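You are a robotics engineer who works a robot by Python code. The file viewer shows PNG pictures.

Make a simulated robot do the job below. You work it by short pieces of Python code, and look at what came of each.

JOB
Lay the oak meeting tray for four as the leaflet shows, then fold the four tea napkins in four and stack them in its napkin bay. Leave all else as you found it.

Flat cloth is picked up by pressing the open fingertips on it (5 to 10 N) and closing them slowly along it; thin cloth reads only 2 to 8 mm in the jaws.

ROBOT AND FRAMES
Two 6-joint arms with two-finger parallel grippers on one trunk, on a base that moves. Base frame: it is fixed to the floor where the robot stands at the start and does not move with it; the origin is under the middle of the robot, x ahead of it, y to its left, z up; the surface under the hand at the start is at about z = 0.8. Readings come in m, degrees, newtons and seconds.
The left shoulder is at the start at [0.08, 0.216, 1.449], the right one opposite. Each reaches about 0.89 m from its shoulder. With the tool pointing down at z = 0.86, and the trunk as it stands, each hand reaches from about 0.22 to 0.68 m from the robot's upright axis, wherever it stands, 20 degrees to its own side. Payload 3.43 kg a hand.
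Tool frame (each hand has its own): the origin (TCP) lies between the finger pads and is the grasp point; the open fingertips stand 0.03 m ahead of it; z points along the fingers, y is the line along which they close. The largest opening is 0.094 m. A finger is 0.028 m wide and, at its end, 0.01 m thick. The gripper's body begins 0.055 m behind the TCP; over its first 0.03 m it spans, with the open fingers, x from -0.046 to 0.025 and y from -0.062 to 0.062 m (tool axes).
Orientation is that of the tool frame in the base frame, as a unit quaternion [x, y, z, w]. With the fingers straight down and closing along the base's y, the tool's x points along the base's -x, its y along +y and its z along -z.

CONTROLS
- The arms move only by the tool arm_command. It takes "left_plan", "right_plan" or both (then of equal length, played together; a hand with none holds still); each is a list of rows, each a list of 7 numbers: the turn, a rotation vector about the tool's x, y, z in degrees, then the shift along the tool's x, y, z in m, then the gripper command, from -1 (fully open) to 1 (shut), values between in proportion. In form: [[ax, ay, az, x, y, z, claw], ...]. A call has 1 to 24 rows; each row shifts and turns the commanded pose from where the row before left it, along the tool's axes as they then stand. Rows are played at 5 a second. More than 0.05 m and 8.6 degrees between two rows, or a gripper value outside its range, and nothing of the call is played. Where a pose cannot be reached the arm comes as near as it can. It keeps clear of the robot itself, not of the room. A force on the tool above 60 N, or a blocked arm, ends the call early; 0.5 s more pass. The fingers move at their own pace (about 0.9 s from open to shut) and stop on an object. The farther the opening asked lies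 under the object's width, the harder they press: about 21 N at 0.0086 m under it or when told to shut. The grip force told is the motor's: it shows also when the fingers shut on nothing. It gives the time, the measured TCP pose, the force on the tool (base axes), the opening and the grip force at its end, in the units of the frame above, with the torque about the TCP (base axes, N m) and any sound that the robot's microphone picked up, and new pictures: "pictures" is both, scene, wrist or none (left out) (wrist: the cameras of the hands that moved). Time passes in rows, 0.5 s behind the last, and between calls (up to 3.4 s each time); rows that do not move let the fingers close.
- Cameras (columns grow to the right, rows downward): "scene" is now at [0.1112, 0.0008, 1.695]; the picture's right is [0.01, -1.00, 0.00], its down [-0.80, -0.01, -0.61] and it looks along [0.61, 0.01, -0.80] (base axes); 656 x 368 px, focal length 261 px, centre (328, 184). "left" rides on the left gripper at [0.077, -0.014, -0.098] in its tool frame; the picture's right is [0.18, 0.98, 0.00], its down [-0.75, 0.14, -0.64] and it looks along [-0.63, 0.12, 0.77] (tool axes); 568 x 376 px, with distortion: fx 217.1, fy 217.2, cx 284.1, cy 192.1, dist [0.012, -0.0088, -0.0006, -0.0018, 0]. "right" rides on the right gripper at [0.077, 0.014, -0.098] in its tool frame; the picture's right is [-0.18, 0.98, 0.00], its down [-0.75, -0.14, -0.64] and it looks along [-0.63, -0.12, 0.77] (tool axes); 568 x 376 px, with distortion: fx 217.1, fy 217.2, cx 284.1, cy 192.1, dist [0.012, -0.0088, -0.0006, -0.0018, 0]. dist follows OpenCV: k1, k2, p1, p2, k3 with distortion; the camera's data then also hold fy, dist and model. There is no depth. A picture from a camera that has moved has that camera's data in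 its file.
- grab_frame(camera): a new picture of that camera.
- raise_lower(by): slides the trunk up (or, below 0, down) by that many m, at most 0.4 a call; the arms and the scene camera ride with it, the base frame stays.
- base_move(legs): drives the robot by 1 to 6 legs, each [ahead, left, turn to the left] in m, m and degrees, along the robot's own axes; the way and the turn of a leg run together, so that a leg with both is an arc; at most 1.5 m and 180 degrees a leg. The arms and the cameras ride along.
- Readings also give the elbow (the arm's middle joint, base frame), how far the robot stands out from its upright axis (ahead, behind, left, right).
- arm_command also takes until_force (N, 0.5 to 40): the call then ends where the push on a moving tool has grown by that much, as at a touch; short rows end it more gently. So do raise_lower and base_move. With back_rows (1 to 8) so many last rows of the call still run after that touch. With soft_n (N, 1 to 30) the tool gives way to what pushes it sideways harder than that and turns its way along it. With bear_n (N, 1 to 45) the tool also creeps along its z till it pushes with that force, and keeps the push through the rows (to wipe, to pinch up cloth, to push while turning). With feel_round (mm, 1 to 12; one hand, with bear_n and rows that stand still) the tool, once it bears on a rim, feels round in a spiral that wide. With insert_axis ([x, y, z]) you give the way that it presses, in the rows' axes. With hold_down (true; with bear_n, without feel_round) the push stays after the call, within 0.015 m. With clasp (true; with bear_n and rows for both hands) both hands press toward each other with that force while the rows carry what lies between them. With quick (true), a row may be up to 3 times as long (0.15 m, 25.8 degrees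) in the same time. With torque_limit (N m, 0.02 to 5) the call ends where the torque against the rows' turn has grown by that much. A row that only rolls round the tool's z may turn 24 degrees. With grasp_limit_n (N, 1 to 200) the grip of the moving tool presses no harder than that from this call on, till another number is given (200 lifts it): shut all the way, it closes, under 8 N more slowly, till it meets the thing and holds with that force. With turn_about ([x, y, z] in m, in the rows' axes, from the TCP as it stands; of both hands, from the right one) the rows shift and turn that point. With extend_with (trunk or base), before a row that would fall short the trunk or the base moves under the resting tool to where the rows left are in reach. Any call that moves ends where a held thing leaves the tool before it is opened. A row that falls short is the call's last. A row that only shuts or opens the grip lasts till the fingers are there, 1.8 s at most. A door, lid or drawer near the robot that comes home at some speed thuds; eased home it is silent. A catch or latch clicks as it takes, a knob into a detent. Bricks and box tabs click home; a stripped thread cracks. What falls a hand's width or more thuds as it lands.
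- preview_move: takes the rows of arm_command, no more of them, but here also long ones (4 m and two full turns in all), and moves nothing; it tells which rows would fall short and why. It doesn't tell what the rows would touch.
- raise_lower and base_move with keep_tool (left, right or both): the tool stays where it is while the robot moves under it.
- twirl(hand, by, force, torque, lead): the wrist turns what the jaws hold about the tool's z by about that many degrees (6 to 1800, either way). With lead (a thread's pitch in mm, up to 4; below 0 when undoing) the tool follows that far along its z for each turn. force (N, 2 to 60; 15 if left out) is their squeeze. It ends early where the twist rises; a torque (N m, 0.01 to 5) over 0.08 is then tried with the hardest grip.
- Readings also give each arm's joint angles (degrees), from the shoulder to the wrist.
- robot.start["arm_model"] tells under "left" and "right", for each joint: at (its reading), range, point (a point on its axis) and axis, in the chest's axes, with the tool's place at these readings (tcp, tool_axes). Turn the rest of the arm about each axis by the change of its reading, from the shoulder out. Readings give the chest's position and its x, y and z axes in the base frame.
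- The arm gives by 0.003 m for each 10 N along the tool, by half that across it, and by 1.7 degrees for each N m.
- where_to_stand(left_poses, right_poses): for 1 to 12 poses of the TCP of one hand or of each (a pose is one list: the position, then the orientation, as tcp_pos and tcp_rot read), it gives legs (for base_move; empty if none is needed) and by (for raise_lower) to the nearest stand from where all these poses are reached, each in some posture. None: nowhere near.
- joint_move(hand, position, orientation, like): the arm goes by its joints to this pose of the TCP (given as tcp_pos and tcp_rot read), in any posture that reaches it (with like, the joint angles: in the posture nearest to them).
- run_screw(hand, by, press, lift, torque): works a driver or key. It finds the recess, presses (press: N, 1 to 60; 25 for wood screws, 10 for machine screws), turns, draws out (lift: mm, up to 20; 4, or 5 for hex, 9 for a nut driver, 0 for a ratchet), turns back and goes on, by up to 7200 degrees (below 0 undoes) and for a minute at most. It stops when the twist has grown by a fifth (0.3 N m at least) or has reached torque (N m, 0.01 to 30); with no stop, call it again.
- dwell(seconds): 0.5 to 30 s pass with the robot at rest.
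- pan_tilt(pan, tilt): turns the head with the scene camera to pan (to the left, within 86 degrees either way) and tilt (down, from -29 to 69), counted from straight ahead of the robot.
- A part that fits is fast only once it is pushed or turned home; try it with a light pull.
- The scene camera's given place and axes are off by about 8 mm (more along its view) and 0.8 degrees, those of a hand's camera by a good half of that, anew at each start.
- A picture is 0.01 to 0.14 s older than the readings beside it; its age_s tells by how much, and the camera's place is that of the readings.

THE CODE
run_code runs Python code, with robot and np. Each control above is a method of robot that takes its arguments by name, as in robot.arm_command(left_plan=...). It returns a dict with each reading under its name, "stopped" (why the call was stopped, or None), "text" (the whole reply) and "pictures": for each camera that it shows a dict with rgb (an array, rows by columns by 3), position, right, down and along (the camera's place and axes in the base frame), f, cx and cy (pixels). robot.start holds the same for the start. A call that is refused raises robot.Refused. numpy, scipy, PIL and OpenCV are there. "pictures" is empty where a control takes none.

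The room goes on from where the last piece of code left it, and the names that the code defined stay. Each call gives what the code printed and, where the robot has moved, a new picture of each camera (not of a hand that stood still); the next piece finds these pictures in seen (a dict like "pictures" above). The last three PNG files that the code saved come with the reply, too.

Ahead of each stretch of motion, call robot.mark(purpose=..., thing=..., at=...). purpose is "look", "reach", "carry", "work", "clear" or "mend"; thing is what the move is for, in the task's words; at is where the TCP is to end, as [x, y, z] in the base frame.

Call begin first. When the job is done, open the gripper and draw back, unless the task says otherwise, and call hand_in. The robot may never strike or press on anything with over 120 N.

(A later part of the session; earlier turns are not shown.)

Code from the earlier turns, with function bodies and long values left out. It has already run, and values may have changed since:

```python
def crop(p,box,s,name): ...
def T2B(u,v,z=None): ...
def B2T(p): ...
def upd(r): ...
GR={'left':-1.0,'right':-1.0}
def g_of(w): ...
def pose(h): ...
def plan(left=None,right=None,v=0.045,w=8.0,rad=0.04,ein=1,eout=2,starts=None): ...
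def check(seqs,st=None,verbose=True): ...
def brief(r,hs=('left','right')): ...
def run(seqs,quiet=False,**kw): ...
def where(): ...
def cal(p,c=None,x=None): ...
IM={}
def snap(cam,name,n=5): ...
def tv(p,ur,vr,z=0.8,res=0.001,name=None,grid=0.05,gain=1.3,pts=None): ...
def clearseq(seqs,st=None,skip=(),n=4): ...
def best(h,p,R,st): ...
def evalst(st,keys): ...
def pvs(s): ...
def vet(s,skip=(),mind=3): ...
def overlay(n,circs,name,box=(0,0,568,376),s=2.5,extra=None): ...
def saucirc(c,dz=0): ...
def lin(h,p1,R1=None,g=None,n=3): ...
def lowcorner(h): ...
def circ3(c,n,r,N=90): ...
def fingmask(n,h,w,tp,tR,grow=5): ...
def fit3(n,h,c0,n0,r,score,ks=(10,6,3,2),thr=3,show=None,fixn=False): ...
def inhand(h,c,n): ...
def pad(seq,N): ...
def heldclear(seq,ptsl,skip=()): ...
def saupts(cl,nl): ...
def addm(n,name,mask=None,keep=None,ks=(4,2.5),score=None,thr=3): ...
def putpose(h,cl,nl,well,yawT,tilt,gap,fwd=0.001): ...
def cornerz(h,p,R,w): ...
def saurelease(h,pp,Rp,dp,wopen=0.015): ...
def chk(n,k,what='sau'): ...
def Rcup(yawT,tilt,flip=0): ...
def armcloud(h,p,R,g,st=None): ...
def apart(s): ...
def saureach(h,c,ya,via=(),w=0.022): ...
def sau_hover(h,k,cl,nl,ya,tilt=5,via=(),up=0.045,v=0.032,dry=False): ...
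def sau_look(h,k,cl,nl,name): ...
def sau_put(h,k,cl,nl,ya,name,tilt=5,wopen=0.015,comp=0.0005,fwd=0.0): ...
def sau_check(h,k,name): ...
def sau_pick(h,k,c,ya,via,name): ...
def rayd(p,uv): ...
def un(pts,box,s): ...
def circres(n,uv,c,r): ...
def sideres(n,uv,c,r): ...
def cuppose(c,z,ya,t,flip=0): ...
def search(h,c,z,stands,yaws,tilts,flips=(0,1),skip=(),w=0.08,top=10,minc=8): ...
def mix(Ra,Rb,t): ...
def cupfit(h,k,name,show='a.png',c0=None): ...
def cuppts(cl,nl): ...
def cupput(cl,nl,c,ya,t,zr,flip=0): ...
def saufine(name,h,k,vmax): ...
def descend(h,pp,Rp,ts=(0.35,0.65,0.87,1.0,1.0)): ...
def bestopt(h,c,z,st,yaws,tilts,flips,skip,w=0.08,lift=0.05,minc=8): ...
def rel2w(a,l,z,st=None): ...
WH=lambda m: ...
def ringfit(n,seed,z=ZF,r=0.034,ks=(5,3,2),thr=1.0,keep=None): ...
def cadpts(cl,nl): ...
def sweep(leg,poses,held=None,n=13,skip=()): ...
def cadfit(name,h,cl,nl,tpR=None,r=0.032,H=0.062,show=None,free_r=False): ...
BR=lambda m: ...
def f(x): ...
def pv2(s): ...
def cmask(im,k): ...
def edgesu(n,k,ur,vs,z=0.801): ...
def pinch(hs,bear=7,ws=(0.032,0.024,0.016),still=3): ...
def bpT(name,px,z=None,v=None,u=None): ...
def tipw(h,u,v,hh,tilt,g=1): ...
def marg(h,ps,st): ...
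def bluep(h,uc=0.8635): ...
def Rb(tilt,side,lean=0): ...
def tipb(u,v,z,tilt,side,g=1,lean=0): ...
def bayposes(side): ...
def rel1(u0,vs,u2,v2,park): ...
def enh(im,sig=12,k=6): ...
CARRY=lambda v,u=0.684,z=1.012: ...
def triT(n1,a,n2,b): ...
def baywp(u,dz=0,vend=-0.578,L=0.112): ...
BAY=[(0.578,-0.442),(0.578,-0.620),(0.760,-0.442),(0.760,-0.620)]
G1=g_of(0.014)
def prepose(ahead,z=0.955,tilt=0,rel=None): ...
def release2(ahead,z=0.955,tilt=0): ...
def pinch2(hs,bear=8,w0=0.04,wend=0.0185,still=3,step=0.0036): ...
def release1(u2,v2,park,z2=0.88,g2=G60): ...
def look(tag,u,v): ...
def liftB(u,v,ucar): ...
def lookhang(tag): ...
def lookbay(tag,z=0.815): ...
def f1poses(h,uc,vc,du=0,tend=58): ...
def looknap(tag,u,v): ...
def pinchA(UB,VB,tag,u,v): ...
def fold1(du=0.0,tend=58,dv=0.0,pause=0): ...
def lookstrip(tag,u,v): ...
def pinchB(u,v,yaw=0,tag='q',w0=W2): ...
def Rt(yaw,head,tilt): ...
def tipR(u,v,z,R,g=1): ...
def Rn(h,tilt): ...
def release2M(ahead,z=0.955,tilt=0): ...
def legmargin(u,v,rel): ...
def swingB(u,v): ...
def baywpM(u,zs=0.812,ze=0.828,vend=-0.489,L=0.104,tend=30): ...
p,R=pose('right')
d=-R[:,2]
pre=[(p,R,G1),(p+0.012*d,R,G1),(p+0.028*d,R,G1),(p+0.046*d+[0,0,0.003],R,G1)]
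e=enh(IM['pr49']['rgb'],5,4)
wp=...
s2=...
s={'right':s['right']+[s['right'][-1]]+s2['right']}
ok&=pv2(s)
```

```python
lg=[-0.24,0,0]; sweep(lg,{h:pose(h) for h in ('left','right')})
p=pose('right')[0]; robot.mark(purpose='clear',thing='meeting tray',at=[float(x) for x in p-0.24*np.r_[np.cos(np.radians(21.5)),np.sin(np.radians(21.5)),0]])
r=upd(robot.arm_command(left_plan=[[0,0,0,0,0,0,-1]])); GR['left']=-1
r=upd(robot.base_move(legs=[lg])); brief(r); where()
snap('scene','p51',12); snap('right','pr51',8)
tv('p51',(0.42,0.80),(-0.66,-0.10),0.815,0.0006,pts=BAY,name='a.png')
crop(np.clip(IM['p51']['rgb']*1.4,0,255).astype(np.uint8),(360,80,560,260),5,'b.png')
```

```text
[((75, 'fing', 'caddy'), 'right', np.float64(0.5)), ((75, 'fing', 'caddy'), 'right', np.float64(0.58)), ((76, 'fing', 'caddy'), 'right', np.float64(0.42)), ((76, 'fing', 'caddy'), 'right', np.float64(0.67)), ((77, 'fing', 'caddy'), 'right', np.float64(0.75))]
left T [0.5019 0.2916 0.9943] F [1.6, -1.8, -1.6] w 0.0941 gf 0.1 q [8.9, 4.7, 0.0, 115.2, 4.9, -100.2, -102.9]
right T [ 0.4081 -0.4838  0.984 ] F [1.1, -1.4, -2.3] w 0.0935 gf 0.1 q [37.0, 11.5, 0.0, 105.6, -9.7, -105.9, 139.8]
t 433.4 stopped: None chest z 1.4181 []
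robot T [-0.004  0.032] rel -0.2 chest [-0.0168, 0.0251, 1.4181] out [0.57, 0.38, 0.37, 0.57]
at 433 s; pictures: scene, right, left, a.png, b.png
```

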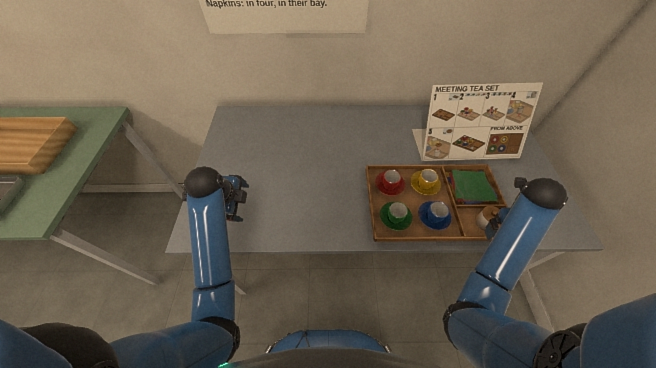

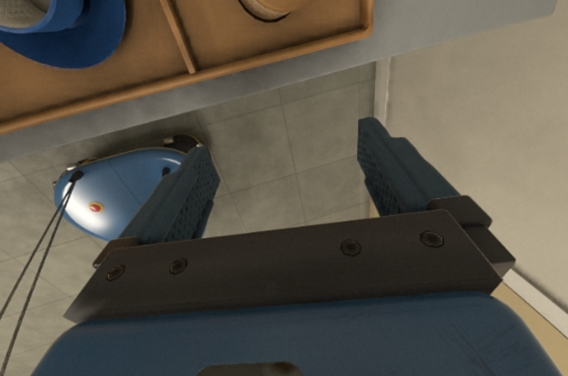

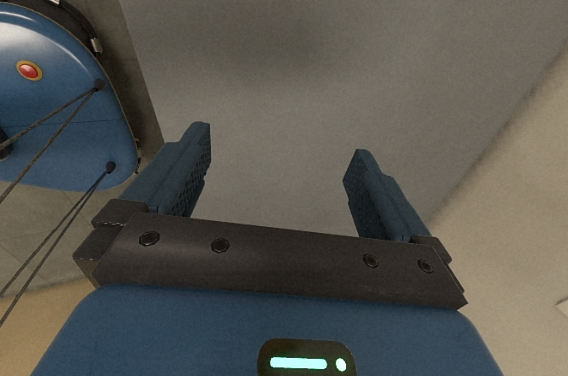

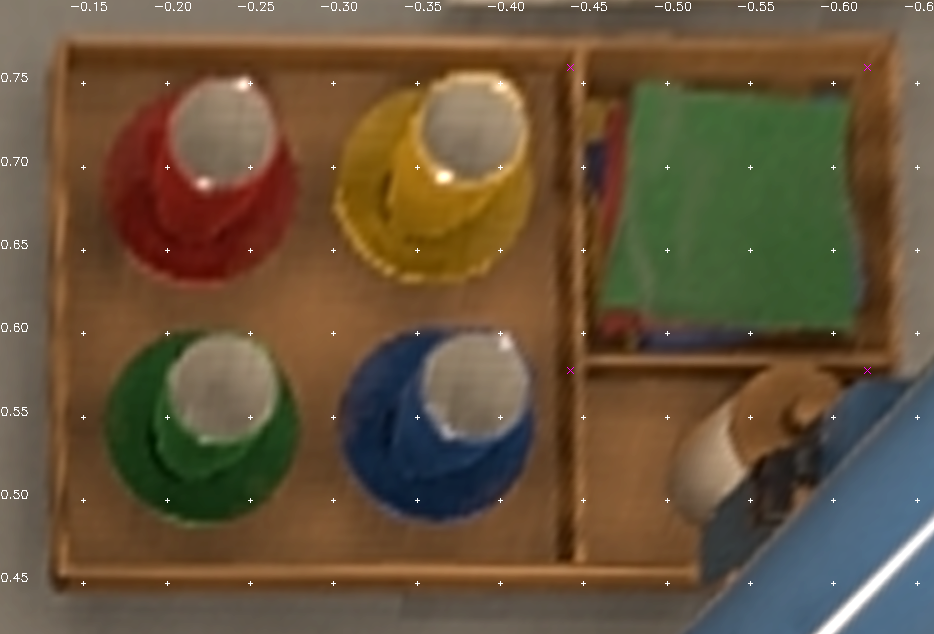

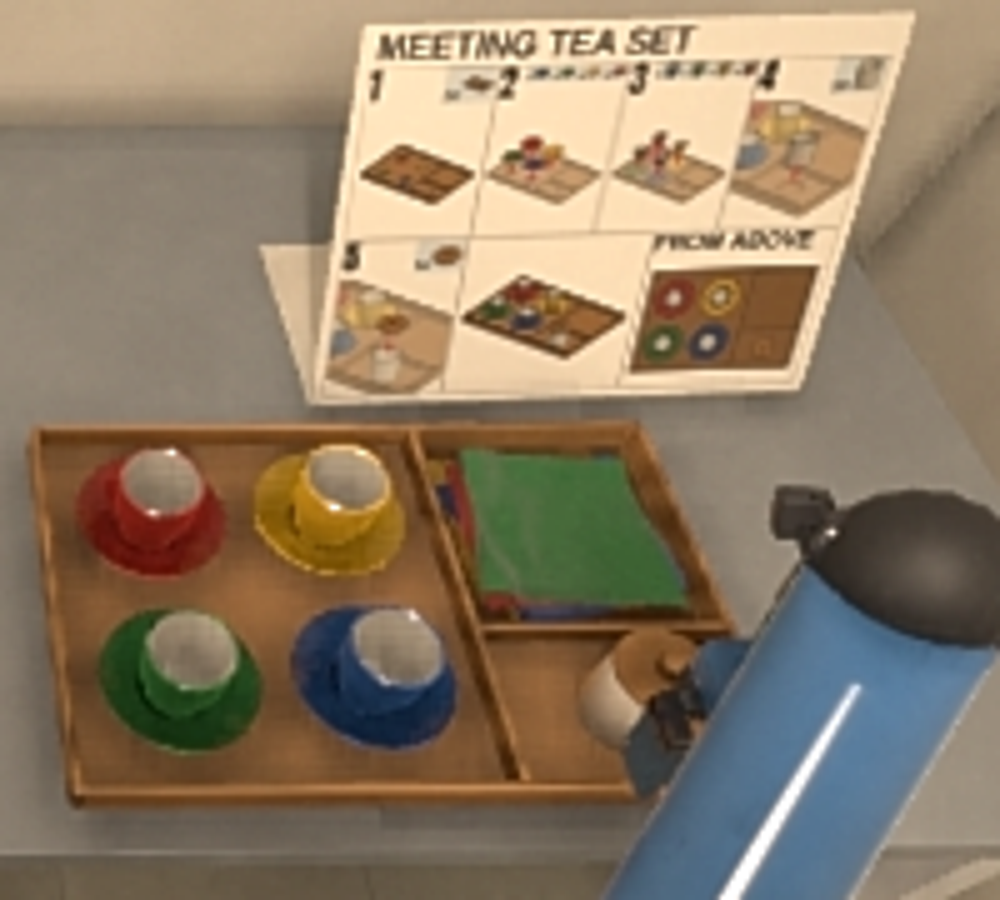

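Request:
hand_in()

```text
Handed in.
```

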